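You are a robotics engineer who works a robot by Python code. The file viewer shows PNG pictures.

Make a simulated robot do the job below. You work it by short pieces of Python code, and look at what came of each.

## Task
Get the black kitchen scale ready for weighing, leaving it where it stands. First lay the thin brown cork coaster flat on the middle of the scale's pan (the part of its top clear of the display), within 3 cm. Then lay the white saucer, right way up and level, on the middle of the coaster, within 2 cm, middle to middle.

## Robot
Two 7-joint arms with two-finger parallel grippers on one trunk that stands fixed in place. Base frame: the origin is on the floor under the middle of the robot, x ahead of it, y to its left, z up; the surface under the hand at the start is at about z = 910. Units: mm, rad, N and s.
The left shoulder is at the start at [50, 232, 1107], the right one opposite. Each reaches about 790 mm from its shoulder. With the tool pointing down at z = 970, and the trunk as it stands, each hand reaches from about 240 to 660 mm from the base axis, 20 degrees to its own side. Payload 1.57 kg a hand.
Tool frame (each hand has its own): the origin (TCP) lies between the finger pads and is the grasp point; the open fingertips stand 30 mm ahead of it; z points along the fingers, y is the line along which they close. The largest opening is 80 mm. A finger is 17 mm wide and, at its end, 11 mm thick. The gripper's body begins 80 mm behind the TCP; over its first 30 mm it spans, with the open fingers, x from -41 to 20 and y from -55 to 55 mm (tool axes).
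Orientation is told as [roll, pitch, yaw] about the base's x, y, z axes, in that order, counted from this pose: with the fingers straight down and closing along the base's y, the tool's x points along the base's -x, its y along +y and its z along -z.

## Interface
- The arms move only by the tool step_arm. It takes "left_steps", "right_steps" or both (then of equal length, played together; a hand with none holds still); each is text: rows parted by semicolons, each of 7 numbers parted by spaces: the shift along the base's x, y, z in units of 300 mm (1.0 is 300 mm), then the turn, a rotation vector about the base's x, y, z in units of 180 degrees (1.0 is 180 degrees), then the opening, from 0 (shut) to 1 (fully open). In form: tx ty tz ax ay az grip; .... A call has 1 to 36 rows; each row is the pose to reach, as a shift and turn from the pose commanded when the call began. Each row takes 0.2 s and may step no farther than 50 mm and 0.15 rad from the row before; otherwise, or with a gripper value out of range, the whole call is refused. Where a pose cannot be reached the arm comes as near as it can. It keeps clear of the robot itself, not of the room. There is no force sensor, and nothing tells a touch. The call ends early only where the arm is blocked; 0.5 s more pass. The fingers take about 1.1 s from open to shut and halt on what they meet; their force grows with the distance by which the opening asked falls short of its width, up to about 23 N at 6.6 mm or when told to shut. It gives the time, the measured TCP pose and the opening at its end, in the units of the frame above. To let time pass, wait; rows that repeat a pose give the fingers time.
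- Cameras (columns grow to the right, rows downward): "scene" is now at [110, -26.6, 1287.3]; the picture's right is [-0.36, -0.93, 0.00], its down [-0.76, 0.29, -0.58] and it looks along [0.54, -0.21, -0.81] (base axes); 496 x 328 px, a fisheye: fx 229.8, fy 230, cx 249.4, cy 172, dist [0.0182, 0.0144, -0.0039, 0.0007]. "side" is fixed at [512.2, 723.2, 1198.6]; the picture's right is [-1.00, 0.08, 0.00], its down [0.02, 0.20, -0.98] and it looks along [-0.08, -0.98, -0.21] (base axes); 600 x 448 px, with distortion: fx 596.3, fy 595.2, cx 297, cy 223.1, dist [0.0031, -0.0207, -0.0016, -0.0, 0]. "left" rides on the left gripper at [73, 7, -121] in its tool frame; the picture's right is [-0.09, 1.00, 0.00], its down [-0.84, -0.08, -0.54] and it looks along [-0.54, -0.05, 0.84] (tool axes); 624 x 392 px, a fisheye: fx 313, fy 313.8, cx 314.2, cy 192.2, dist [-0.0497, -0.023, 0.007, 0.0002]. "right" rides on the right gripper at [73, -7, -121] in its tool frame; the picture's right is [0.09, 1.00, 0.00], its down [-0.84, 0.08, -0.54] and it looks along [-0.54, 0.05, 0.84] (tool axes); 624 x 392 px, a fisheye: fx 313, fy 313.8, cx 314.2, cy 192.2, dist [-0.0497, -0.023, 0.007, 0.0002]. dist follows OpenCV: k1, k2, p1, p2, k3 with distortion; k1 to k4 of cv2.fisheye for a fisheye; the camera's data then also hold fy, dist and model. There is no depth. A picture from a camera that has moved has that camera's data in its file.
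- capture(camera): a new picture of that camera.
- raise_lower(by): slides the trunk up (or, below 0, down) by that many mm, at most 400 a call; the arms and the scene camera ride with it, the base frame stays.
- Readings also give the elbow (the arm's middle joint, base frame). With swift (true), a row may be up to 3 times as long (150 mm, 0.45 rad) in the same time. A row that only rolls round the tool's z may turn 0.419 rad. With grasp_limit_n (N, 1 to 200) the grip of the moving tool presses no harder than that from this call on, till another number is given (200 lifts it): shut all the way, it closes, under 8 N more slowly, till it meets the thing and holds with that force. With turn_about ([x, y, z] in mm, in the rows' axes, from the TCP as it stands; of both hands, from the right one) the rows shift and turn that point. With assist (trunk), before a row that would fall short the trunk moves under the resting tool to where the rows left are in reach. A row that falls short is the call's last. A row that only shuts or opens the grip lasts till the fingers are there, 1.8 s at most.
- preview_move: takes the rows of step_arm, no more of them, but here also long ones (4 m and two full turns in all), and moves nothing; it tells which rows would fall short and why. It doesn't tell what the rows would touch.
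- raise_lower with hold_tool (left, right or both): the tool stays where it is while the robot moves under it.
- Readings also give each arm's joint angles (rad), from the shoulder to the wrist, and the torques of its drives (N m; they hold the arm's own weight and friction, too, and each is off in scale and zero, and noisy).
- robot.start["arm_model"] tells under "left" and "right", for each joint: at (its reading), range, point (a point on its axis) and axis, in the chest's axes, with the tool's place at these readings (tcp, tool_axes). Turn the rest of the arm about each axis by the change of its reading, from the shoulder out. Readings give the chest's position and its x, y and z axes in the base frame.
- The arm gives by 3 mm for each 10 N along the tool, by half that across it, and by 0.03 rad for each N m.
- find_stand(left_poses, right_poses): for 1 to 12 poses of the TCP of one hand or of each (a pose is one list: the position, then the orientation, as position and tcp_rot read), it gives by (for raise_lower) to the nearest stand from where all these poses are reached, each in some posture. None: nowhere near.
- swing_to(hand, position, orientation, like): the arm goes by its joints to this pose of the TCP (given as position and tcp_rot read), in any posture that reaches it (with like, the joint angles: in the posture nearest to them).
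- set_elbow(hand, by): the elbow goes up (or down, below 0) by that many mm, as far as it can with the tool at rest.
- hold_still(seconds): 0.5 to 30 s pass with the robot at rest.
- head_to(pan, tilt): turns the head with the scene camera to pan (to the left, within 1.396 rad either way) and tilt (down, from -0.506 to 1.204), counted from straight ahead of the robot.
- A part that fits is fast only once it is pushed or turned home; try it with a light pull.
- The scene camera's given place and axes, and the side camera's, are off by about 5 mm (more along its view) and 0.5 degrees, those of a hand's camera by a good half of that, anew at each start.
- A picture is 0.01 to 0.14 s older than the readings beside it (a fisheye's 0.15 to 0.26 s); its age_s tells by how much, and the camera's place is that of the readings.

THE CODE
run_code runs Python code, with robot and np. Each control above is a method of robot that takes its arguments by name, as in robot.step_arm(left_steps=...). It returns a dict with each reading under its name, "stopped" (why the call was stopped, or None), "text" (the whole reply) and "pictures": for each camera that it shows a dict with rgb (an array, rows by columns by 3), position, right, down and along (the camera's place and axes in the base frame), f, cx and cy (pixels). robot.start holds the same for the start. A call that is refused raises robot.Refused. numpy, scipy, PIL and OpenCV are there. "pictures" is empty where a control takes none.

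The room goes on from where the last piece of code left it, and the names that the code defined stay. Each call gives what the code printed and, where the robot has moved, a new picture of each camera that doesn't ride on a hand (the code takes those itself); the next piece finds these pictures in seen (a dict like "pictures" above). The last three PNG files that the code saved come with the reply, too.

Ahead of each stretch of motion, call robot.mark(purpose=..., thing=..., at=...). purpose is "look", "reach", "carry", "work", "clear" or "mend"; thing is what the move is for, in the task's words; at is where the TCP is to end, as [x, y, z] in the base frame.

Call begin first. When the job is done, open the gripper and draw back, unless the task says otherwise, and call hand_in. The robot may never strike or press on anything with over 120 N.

Request:
begin()

```text
The code runs in /workdir/runs/start0.
clock: 0.0
left_position: [382.5, 150.5, 1207.8]
left_tcp_rot: [0.001, -0.001, 0.002]
left_finger_gap: 79.8
left_joint angles: [2.313, 0.527, -1.557, 1.436, 2.199, -2.011, 1.061]
left_joint torques: [9.68, -1.89, 3.89, -2.52, -0.01, 0.02, -0.21]
left_elbow: [244.6, 365.0, 1285.2]
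right_position: [426.5, -204.2, 1149.3]
right_tcp_rot: [0.0, 0.0, 0.001]
right_finger_gap: 80.0
right_joint angles: [2.1, 0.665, -1.477, 1.48, -1.162, 2.011, -2.213]
right_joint torques: [10.99, -0.97, 5.57, -1.15, 0.19, 0.05, -0.11]
right_elbow: [259.9, -399.3, 1229.9]
trunk travel left (down, up): [-275.0, 168.0]
chest position: [-0.1, -0.8, 1106.4]
chest axes: [[1.0, 0.0004, 0.0], [-0.0004, 1.0, 0.0], [0.0, 0.0, 1.0]]
head pan, tilt: [-0.365, 0.948]
at 0 s; pictures: scene, side
```

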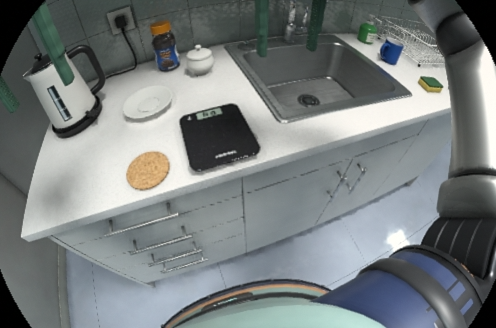

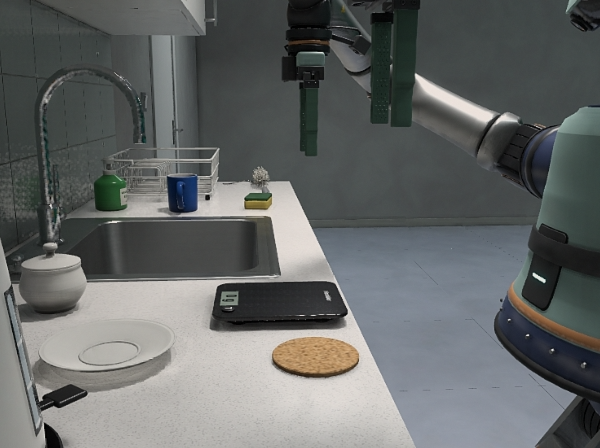

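```python
import cv2, os
from PIL import Image
print(os.getcwd())
print(robot.start.keys())
print(robot.start['arm_model'])
P={}
for c in ['scene','side','left','right']:
    r=robot.capture(camera=c)
    P[c]=r['pictures'][c]
    print(c,{k:v for k,v in P[c].items() if k!='rgb'})
def save(p,name,s=2,box=None):
    im=Image.fromarray(np.asarray(p['rgb'] if isinstance(p,dict) else p).astype(np.uint8))
    if box: im=im.crop(box)
    im=im.resize((int(im.width*s),int(im.height*s)),Image.BICUBIC); im.save(name)
save(P['scene'],'scene.png',3)
save(P['left'],'left.png',2)
save(P['right'],'right.png',2)
```

```text
/workdir/runs/start0
dict_keys(['stopped', 'text', 'clock', 'left_position', 'left_tcp_rot', 'left_finger_gap', 'left_joint angles', 'left_joint torques', 'left_elbow', 'right_position', 'right_tcp_rot', 'right_finger_gap', 'right_joint angles', 'right_joint torques', 'right_elbow', 'trunk travel left (down, up)', 'chest position', 'chest axes', 'head pan, tilt', 'pictures', 'arm_model'])
{'left': {'at': [2.31326, 0.52709, -1.55631, 1.43728, 2.19999, -2.0101, 1.06116], 'range': [[-1.15192, 2.96706], [-0.40143, 2.56563], [-2.56563, 2.56563], [0.03491, 2.51327], [-2.86234, 2.86234], [-2.00713, 2.00713], [-3.00197, 3.00197]], 'point': [[50.0, 167.7, 0.0], [50.0, 232.1, 0.0], [106.3, 276.5, 51.6], [244.7, 362.9, 179.1], [296.8, 303.2, 228.6], [382.5, 150.2, 311.0], [382.5, 150.2, 256.0]], 'axis': [[0.0, -1.0, 0.0], [-0.6761, 0.0, 0.7368], [-0.6368, -0.503, -0.5844], [0.6814, -0.0125, -0.7318], [-0.4423, 0.7895, -0.4254], [-0.8724, -0.4887, 0.0001], [0.0, 0.0002, 1.0]], 'slides': [False, False, False, False, False, False, False], 'tcp': [382.5, 150.2, 101.0], 'tool_axes': [[-1.0, -0.0009, 0.0], [-0.0009, 1.0, -0.0002], [0.0, -0.0002, -1.0]]}, 'right': {'at': [2.09998, 0.66549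, -1.4769, 1.47986, -1.16169, 2.00992, -2.21325], 'range': [[-1.15192, 2.96706], [-0.40143, 2.56563], [-2.56563, 2.56563], [0.03491, 2.51327], [-2.86234, 2.86234], [-2.00713, 2.00713], [-3.00197, 3.00197]], 'point': [[50.0, -167.7, 0.0], [50.0, -232.1, 0.0], [110.0, -286.6, 35.1], [259.6, -398.3, 124.8], [321.8, -346.0, 170.8], [427.0, -205.7, 253.3], [427.1, -205.7, 198.3]], 'axis': [[0.0, -1.0, 0.0], [0.5048, 0.0, -0.8632], [0.679, -0.6175, 0.3971], [-0.5526, -0.0737, 0.8302], [0.543, 0.7238, 0.4257], [-0.7999, 0.6001, -0.0001], [0.0004, 0.0004, -1.0]], 'slides': [False, False, False, False, False, False, False], 'tcp': [427.1, -205.6, 43.3], 'tool_axes': [[-1.0, 0.0012, -0.0004], [0.0012, 1.0, 0.0004], [0.0004, 0.0004, -1.0]]}}
scene {'position': array([ 110. ,  -26.6, 1287.3]), 'right': array([-0.3567, -0.9342,  0.    ]), 'down': array([-0.759 ,  0.2898, -0.583 ]), 'along': array([ 0.5447, -0.208 , -0.8124]), 'f': 229.8, 'cx': 249.4, 'cy': 172.0, 'fy': 230.0, 'dist': array([ 0.0182,  0.0144, -0.0039,  0.0007]), 'model': 'fisheye', 'age_s': 0.198}
side {'position': array([ 512.2,  723.2, 1198.6]), 'right': array([-0.997 ,  0.0768,  0.    ]), 'down': array([ 0.0158,  0.205 , -0.9786]), 'along': array([-0.0751, -0.9757, -0.2056]), 'f': 596.3, 'cx': 297.0, 'cy': 223.1, 'fy': 595.2, 'dist': array([ 0.0031, -0.0207, -0.0016, -0.    ,  0.    ]), 'model': 'radial', 'age_s': 0.108}
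left {'position': array([ 310.2,  156.8, 1330.7]), 'right': array([ 8.97e-02,  9.96e-01, -2.00e-04]), 'down': array([ 0.8362, -0.0752,  0.5432]), 'along': array([ 0.5411, -0.0489, -0.8396]), 'f': 313.0, 'cx': 314.2, 'cy': 192.2, 'fy': 313.8, 'dist': array([-0.0497, -0.023 ,  0.007 ,  0.0002]), 'model': 'fisheye', 'age_s': 0.208}
right {'position': array([ 354.8, -211.8, 1269.1]), 'right': array([-0.0909,  0.9958,  0.0012]), 'down': array([0.8362, 0.0757, 0.5432]), 'along': array([ 0.541 ,  0.0504, -0.8396]), 'f': 313.0, 'cx': 314.2, 'cy': 192.2, 'fy': 313.8, 'dist': array([-0.0497, -0.023 ,  0.007 ,  0.0002]), 'model': 'fisheye', 'age_s': 0.218}
at 0 s; pictures: scene.png, left.png, right.png
```

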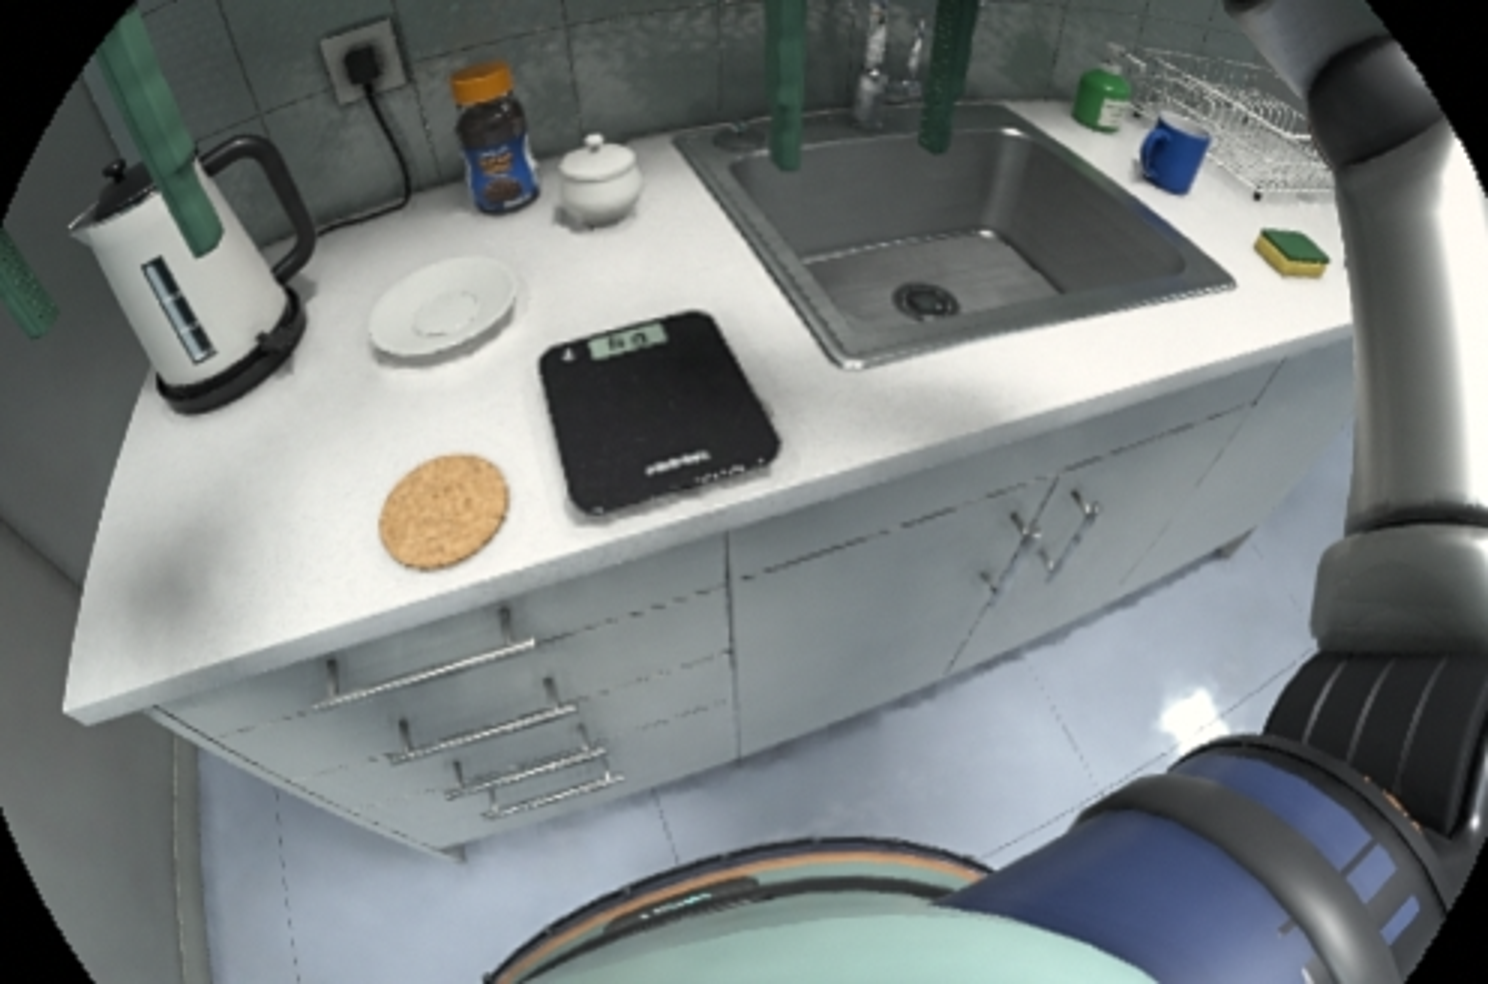

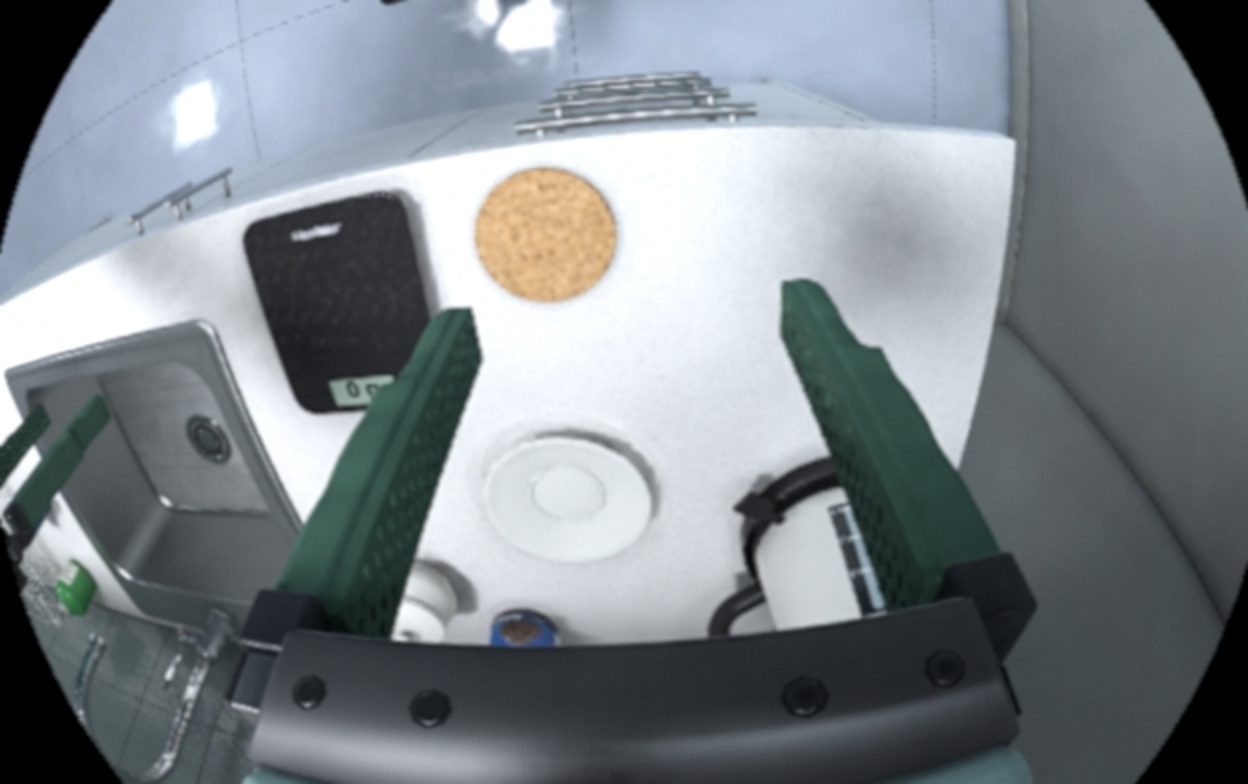

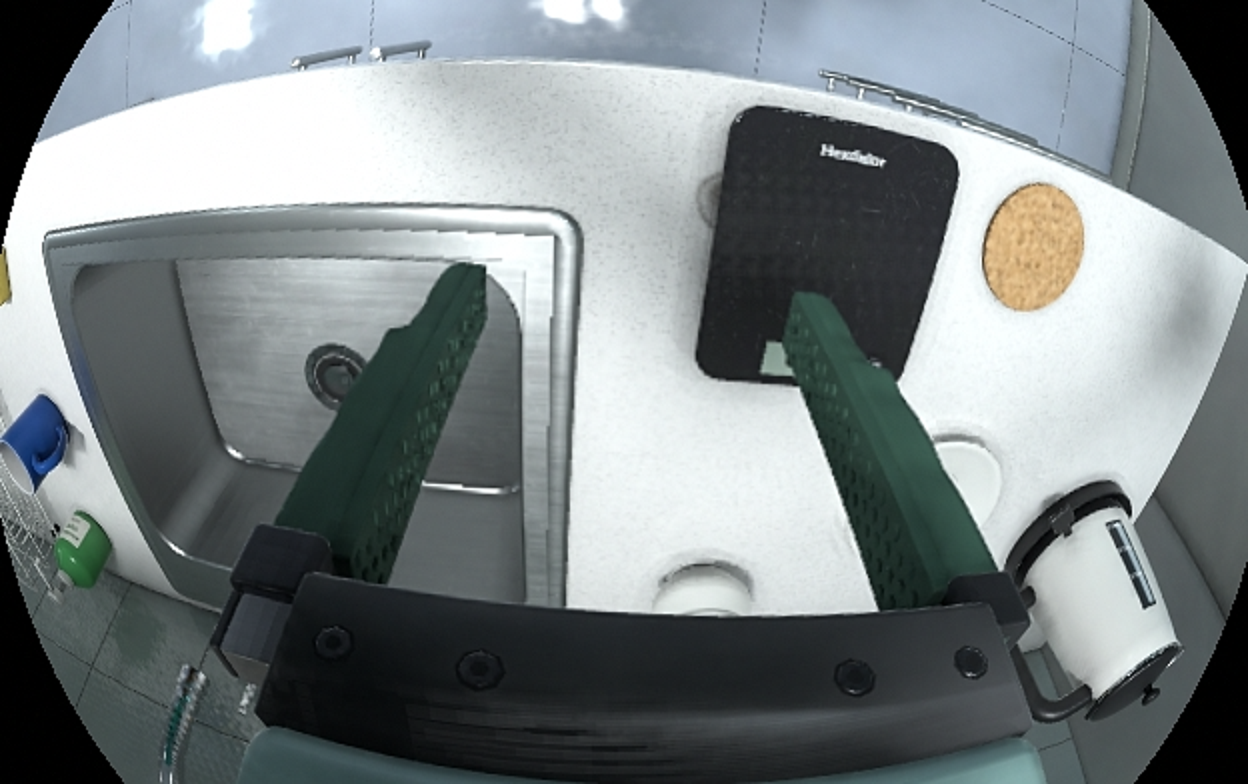

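```python
def ray(p,u,v):
    K=np.array([[p['f'],0,p['cx']],[0,p.get('fy',p['f']),p['cy']],[0,0,1.]])
    pts=np.array([[[u,v]]],float)
    if p['model']=='fisheye':
        n=cv2.fisheye.undistortPoints(pts,K,np.array(p['dist'],float).reshape(4,1))[0,0]
    else:
        n=cv2.undistortPoints(pts,K,np.array(p['dist'],float))[0,0]
    d=n[0]*np.array(p['right'])+n[1]*np.array(p['down'])+np.array(p['along'])
    return np.array(p['position'],float),d/np.linalg.norm(d)
def onz(p,u,v,z):
    o,d=ray(p,u,v); return o+d*(z-o[2])/d[2]
def proj(p,X):
    X=np.atleast_2d(np.array(X,float))-np.array(p['position'])
    x=X@np.array(p['right']);y=X@np.array(p['down']);z=X@np.array(p['along'])
    fx=p['f'];fy=p.get('fy',fx);k=p['dist']
    if p['model']=='fisheye':
        r=np.hypot(x,y)+1e-12; th=np.arctan2(r,z)
        td=th*(1+k[0]*th**2+k[1]*th**4+k[2]*th**6+k[3]*th**8)
        return np.stack([p['cx']+fx*td*x/r,p['cy']+fy*td*y/r],1)
    a=x/z;b=y/z;r2=a*a+b*b
    f=1+k[0]*r2+k[1]*r2*r2+k[4]*r2**3
    xa=a*f+2*k[2]*a*b+k[3]*(r2+2*a*a); yb=b*f+k[2]*(r2+2*b*b)+2*k[3]*a*b
    return np.stack([p['cx']+fx*xa,p['cy']+fy*yb],1)
def tri(obs):
    A=np.zeros((3,3));b=np.zeros(3);rs=[]
    for p,u,v in obs:
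        o,d=ray(p,u,v);M=np.eye(3)-np.outer(d,d);A+=M;b+=M@o;rs.append((o,M))
    X=np.linalg.solve(A,b)
    return X,[round(float(np.linalg.norm(M@(X-o))),1) for o,M in rs]
def ortho(p,z,x0=300,x1=850,y0=-200,y1=400,s=1.5,grid=50):
    # image: up = +x, left = +y
    xs=np.arange(x1,x0,-1/s);ys=np.arange(y1,y0,-1/s)
    XX,YY=np.meshgrid(xs,ys,indexing='ij')
    uv=proj(p,np.stack([XX.ravel(),YY.ravel(),np.full(XX.size,z)],1)).astype(np.float32)
    im=cv2.remap(np.ascontiguousarray(p['rgb']).astype(np.uint8),uv[:,0].reshape(XX.shape),uv[:,1].reshape(XX.shape),cv2.INTER_CUBIC)
    if grid:
        ov=im.copy()
        for x in range(int(np.ceil(x0/grid)*grid),x1,grid):
            r=int(round((x1-x)*s));cv2.line(ov,(0,r),(im.shape[1],r),(255,0,0),1);cv2.putText(im,str(x),(2,r-2),0,0.4,(255,0,0),1);cv2.putText(ov,str(x),(2,r-2),0,0.4,(255,0,0),1)
        for y in range(int(np.ceil(y0/grid)*grid),y1,grid):
            c=int(round((y1-y)*s));cv2.line(ov,(c,0),(c,im.shape[0]),(255,0,0),1);cv2.putText(im,str(y),(c+2,12),0,0.4,(255,0,0),1);cv2.putText(ov,str(y),(c+2,12),0,0.4,(255,0,0),1)
        im=cv2.addWeighted(im,0.65,ov,0.35,0)
    return im
P0=dict(P)
for c in ['scene','left','right']:
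    Image.fromarray(ortho(P[c],910)).save(f'o_{c}.png')
```

```text
at 0 s; pictures: o_scene.png, o_left.png, o_right.png
```

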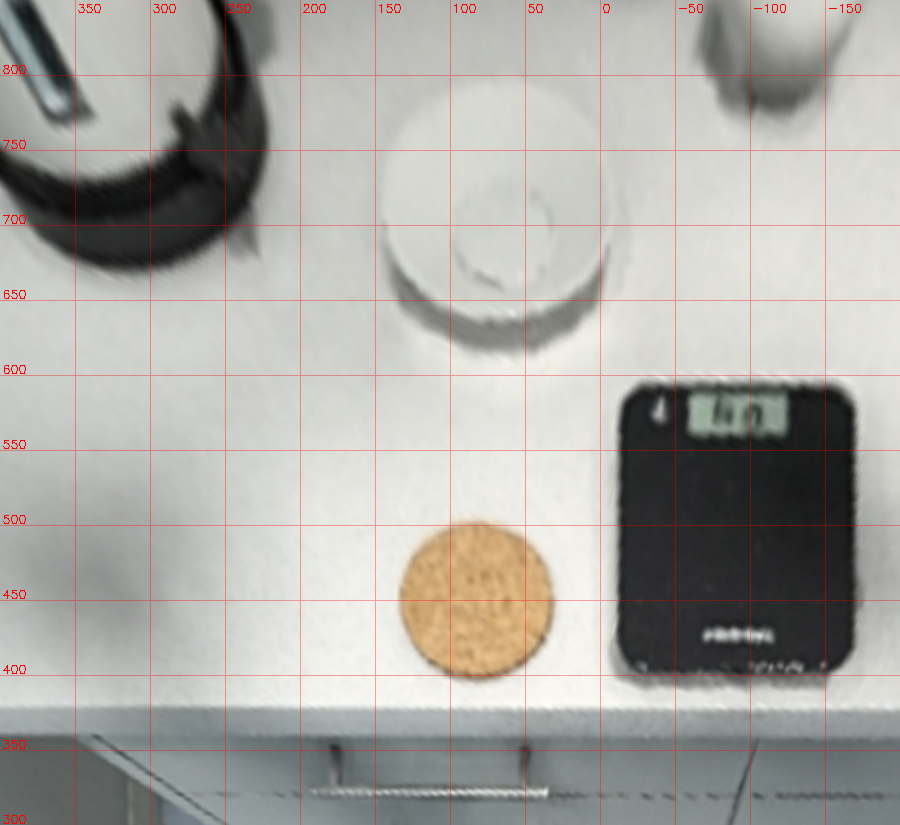

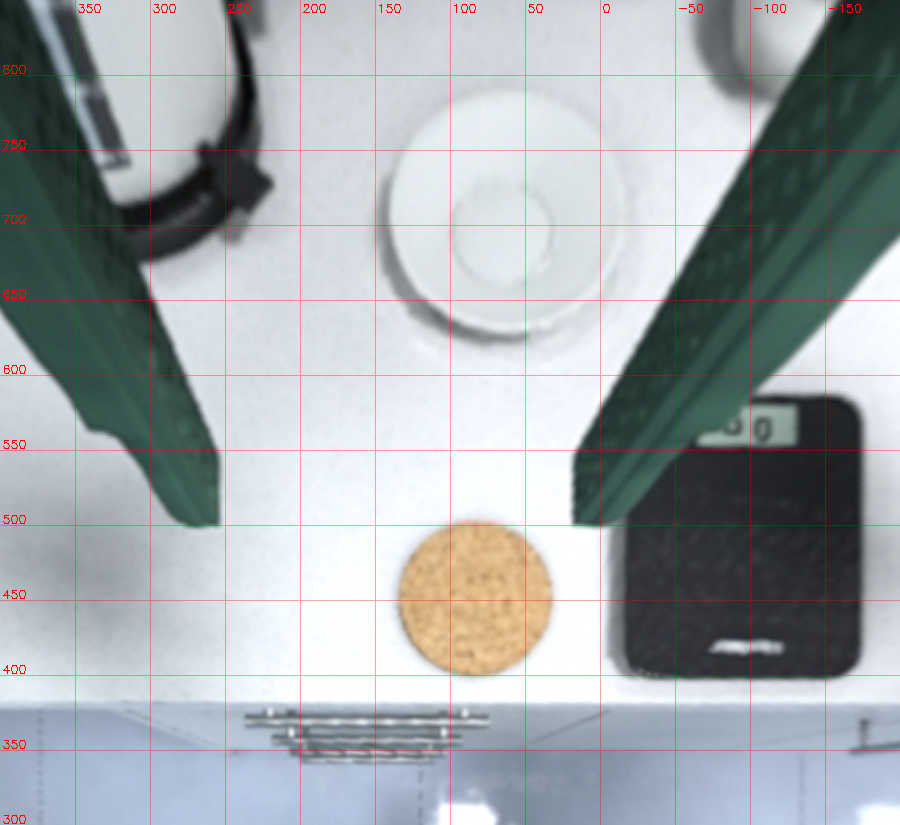

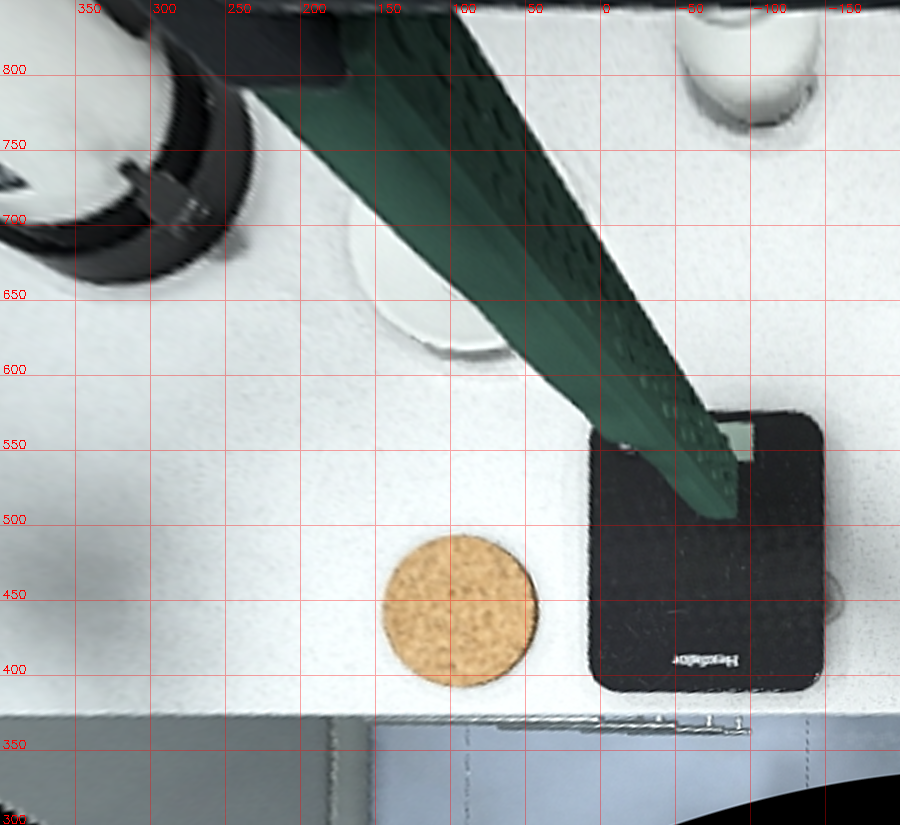

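```python
save(P['side'],'side.png',4,(20,230,400,430))
Image.fromarray(ortho(P['side'],910)).save('o_side.png')
```

```text
at 0 s; pictures: side.png, o_side.png
```

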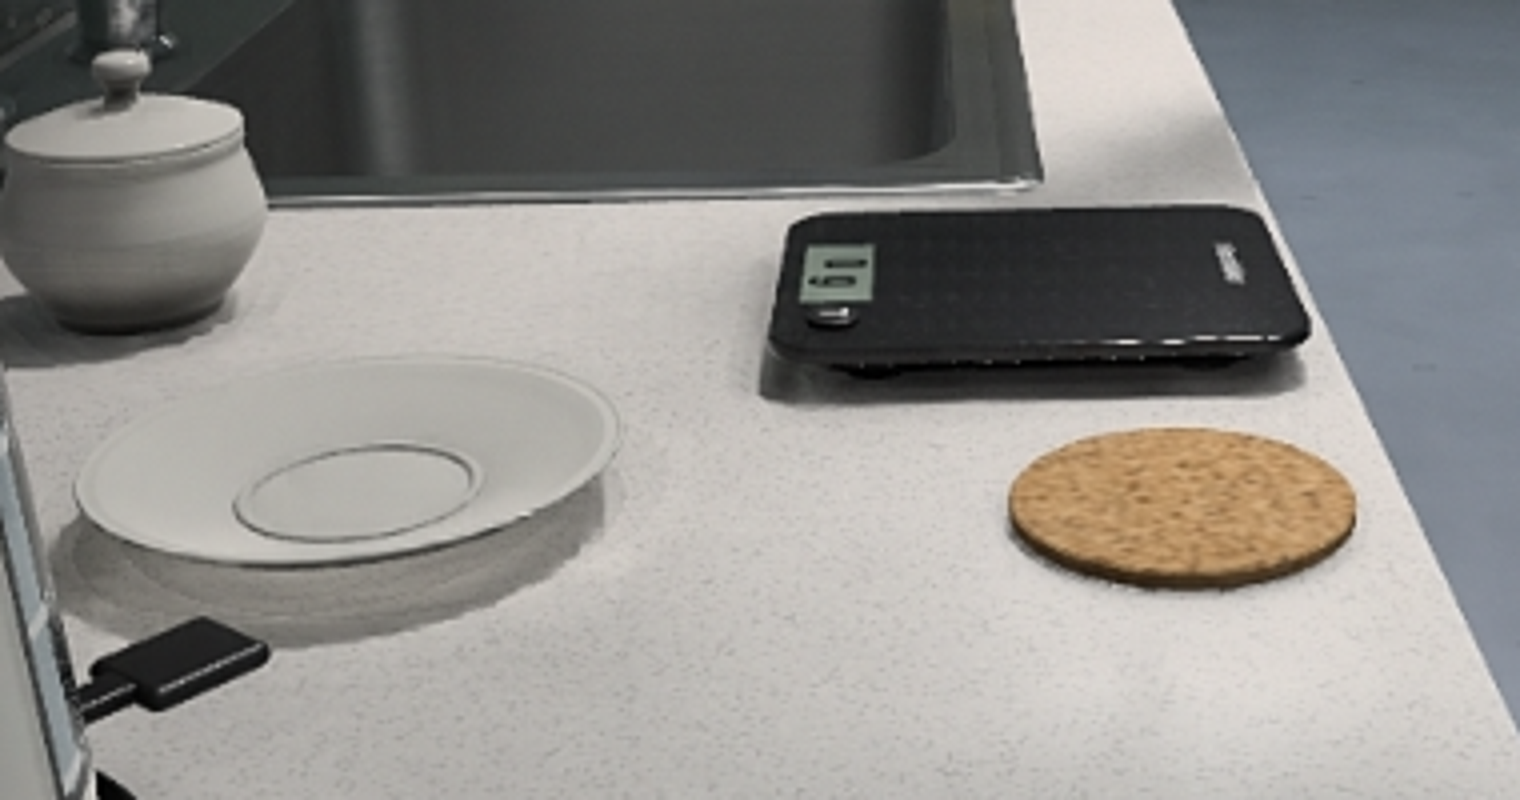

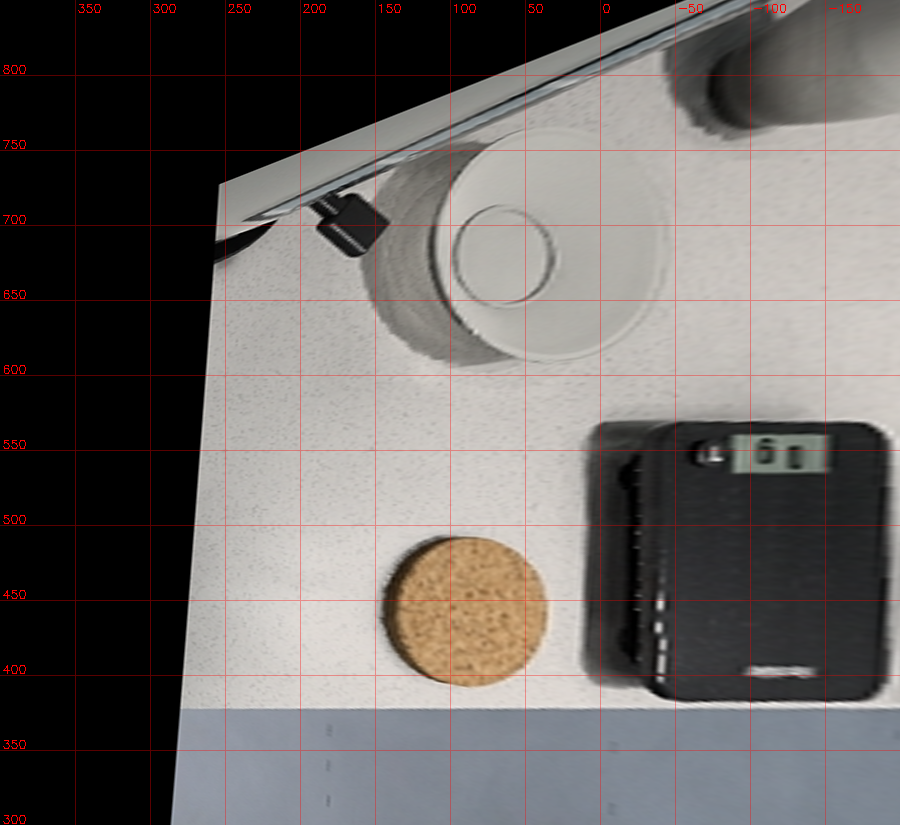

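```python
def avg(c,n=6):
    ps=[robot.capture(camera=c)['pictures'][c] for i in range(n)]
    p=dict(ps[-1]);p['rgb']=np.mean([q['rgb'].astype(float) for q in ps],0).round().astype(np.uint8);return p
P0={c:avg(c) for c in ['scene','side','left','right']}
def gam(a,g=0.6): return (255*(a/255.)**g).astype(np.uint8)
save(gam(P0['side']['rgb']),'a.png',6,(260,0,450,170))
save(P0['side'],'b.png',9,(25,305,190,400))
save(P0['scene'],'c.png',10,(110,70,270,200))
```

```text
at 0 s; pictures: a.png, b.png, c.png
```

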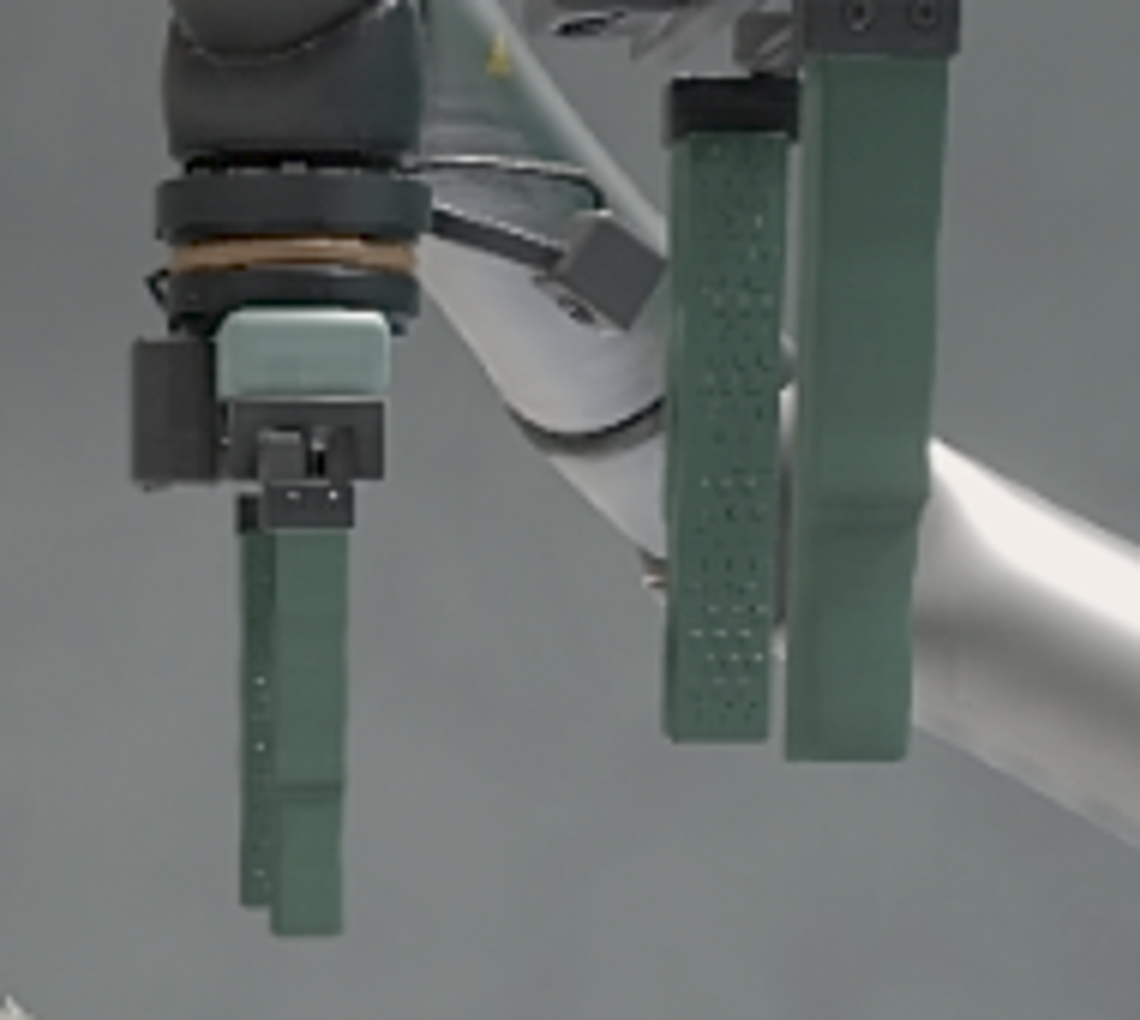

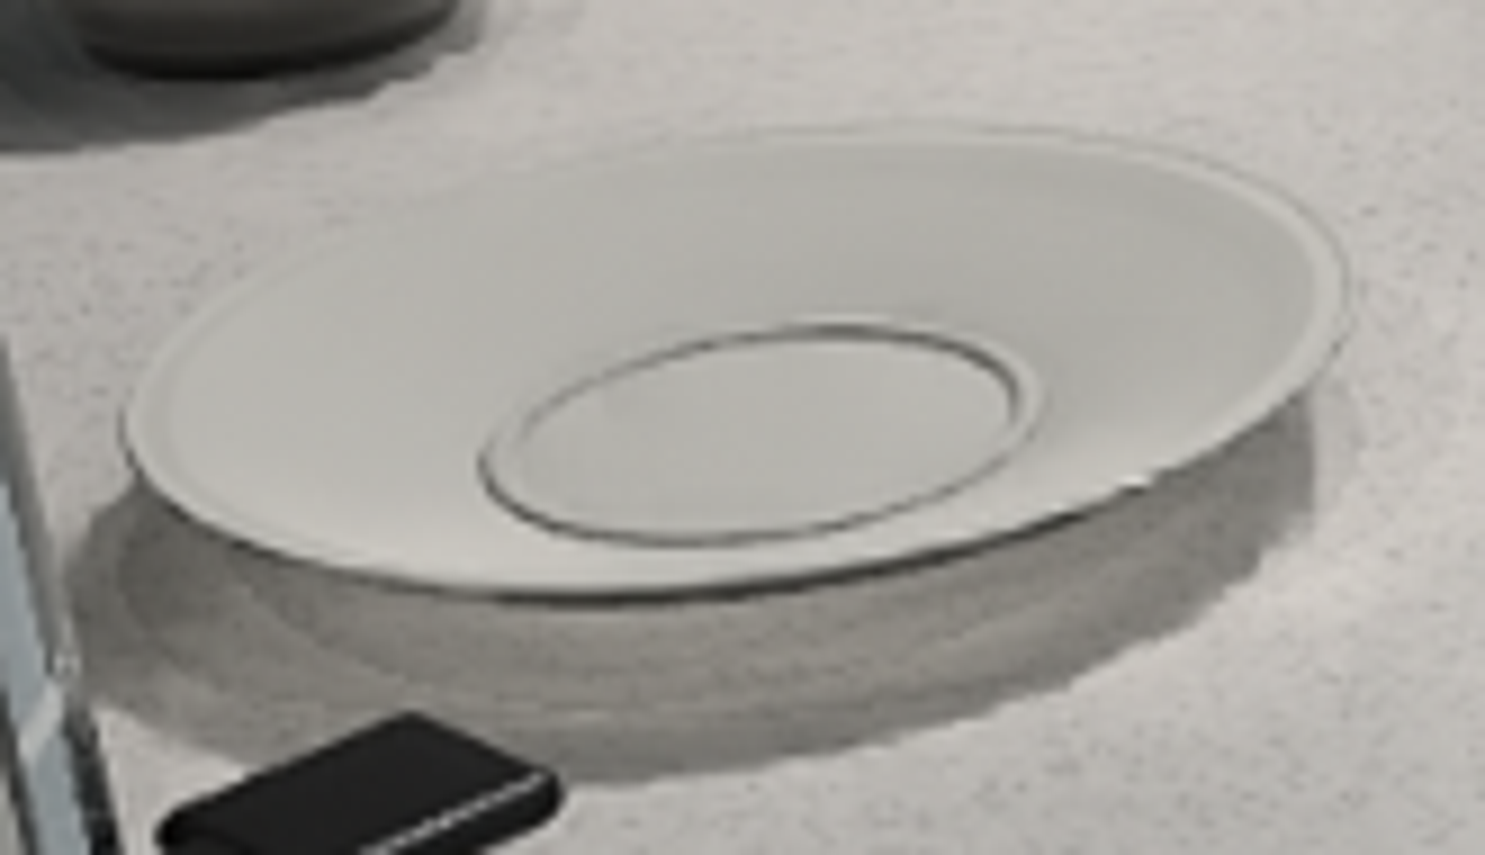

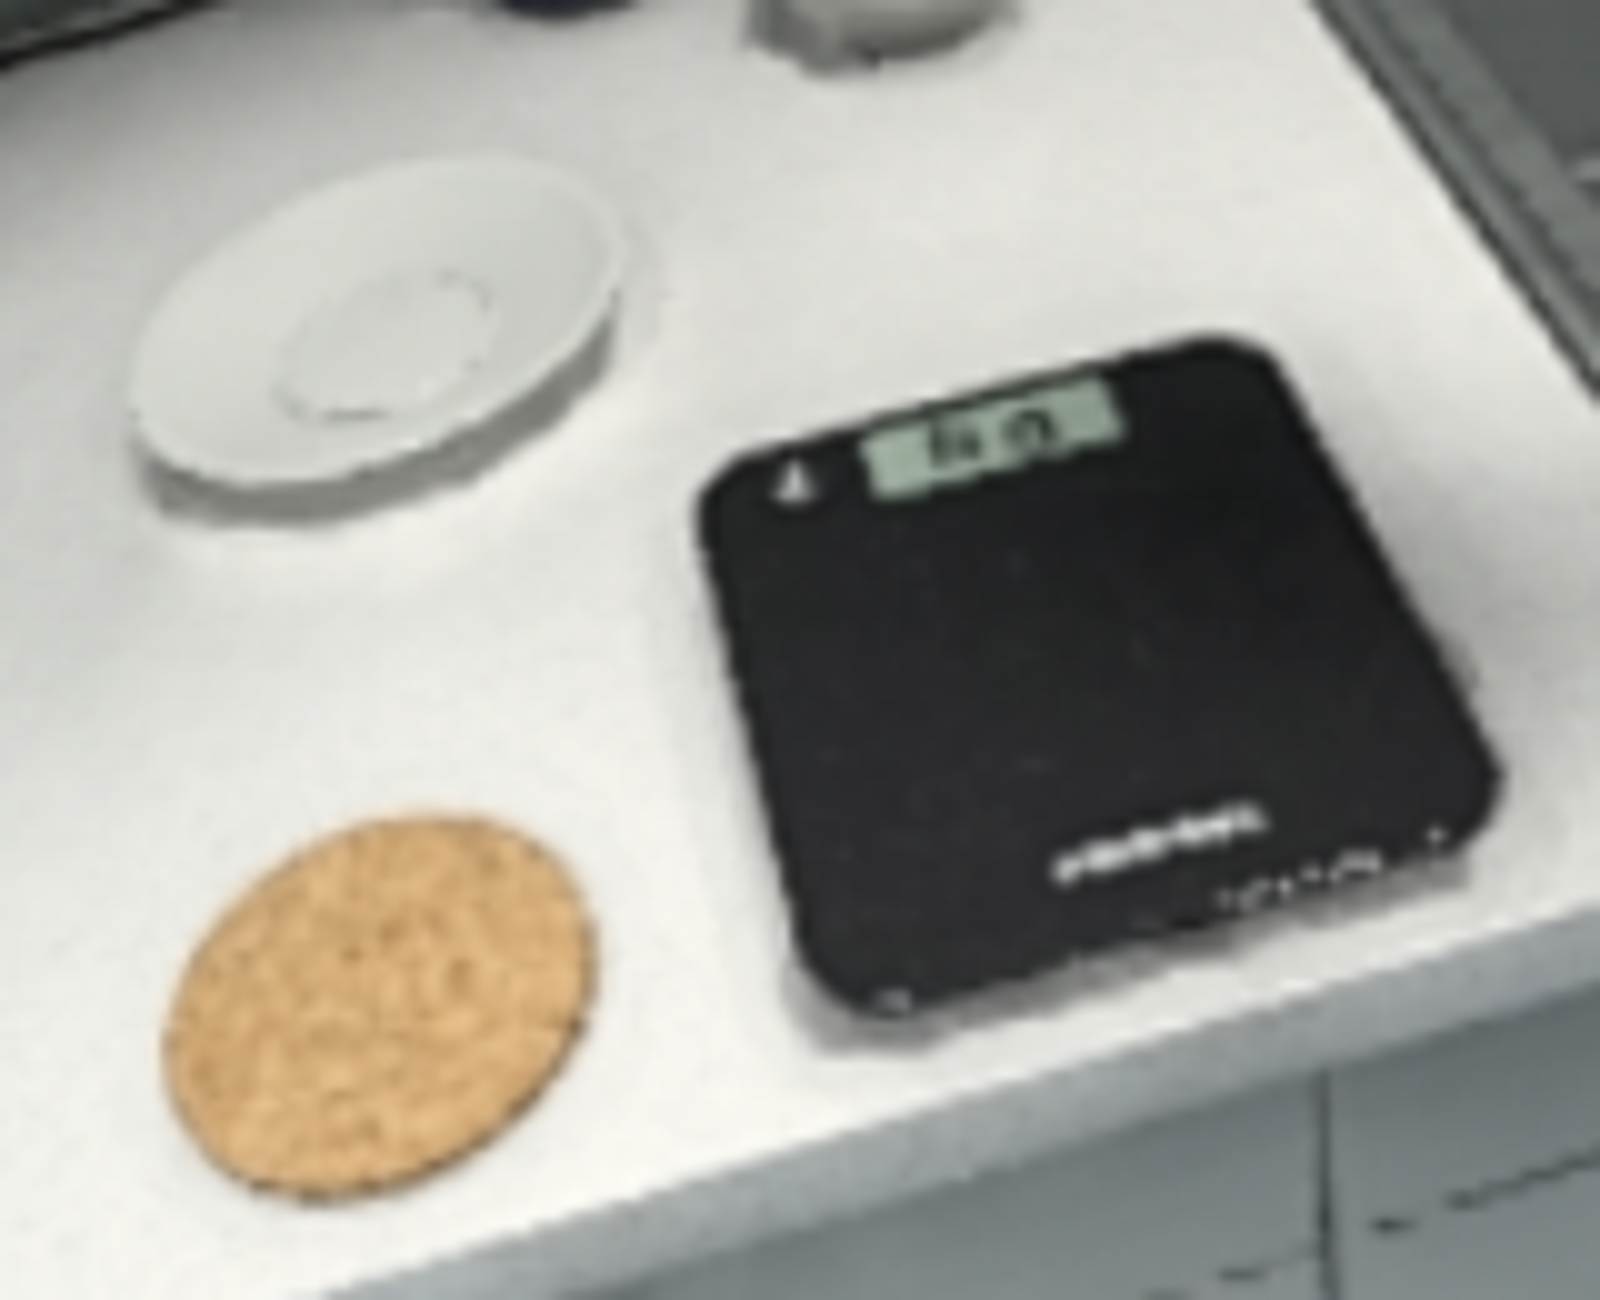

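```python
save(P0['left'],'a.png',6,(110,55,350,295))
save(P0['right'],'b.png',6,(330,35,570,275))
save(P0['side'],'c.png',8,(195,265,385,390))
```

```text
at 0 s; pictures: a.png, b.png, c.png
```

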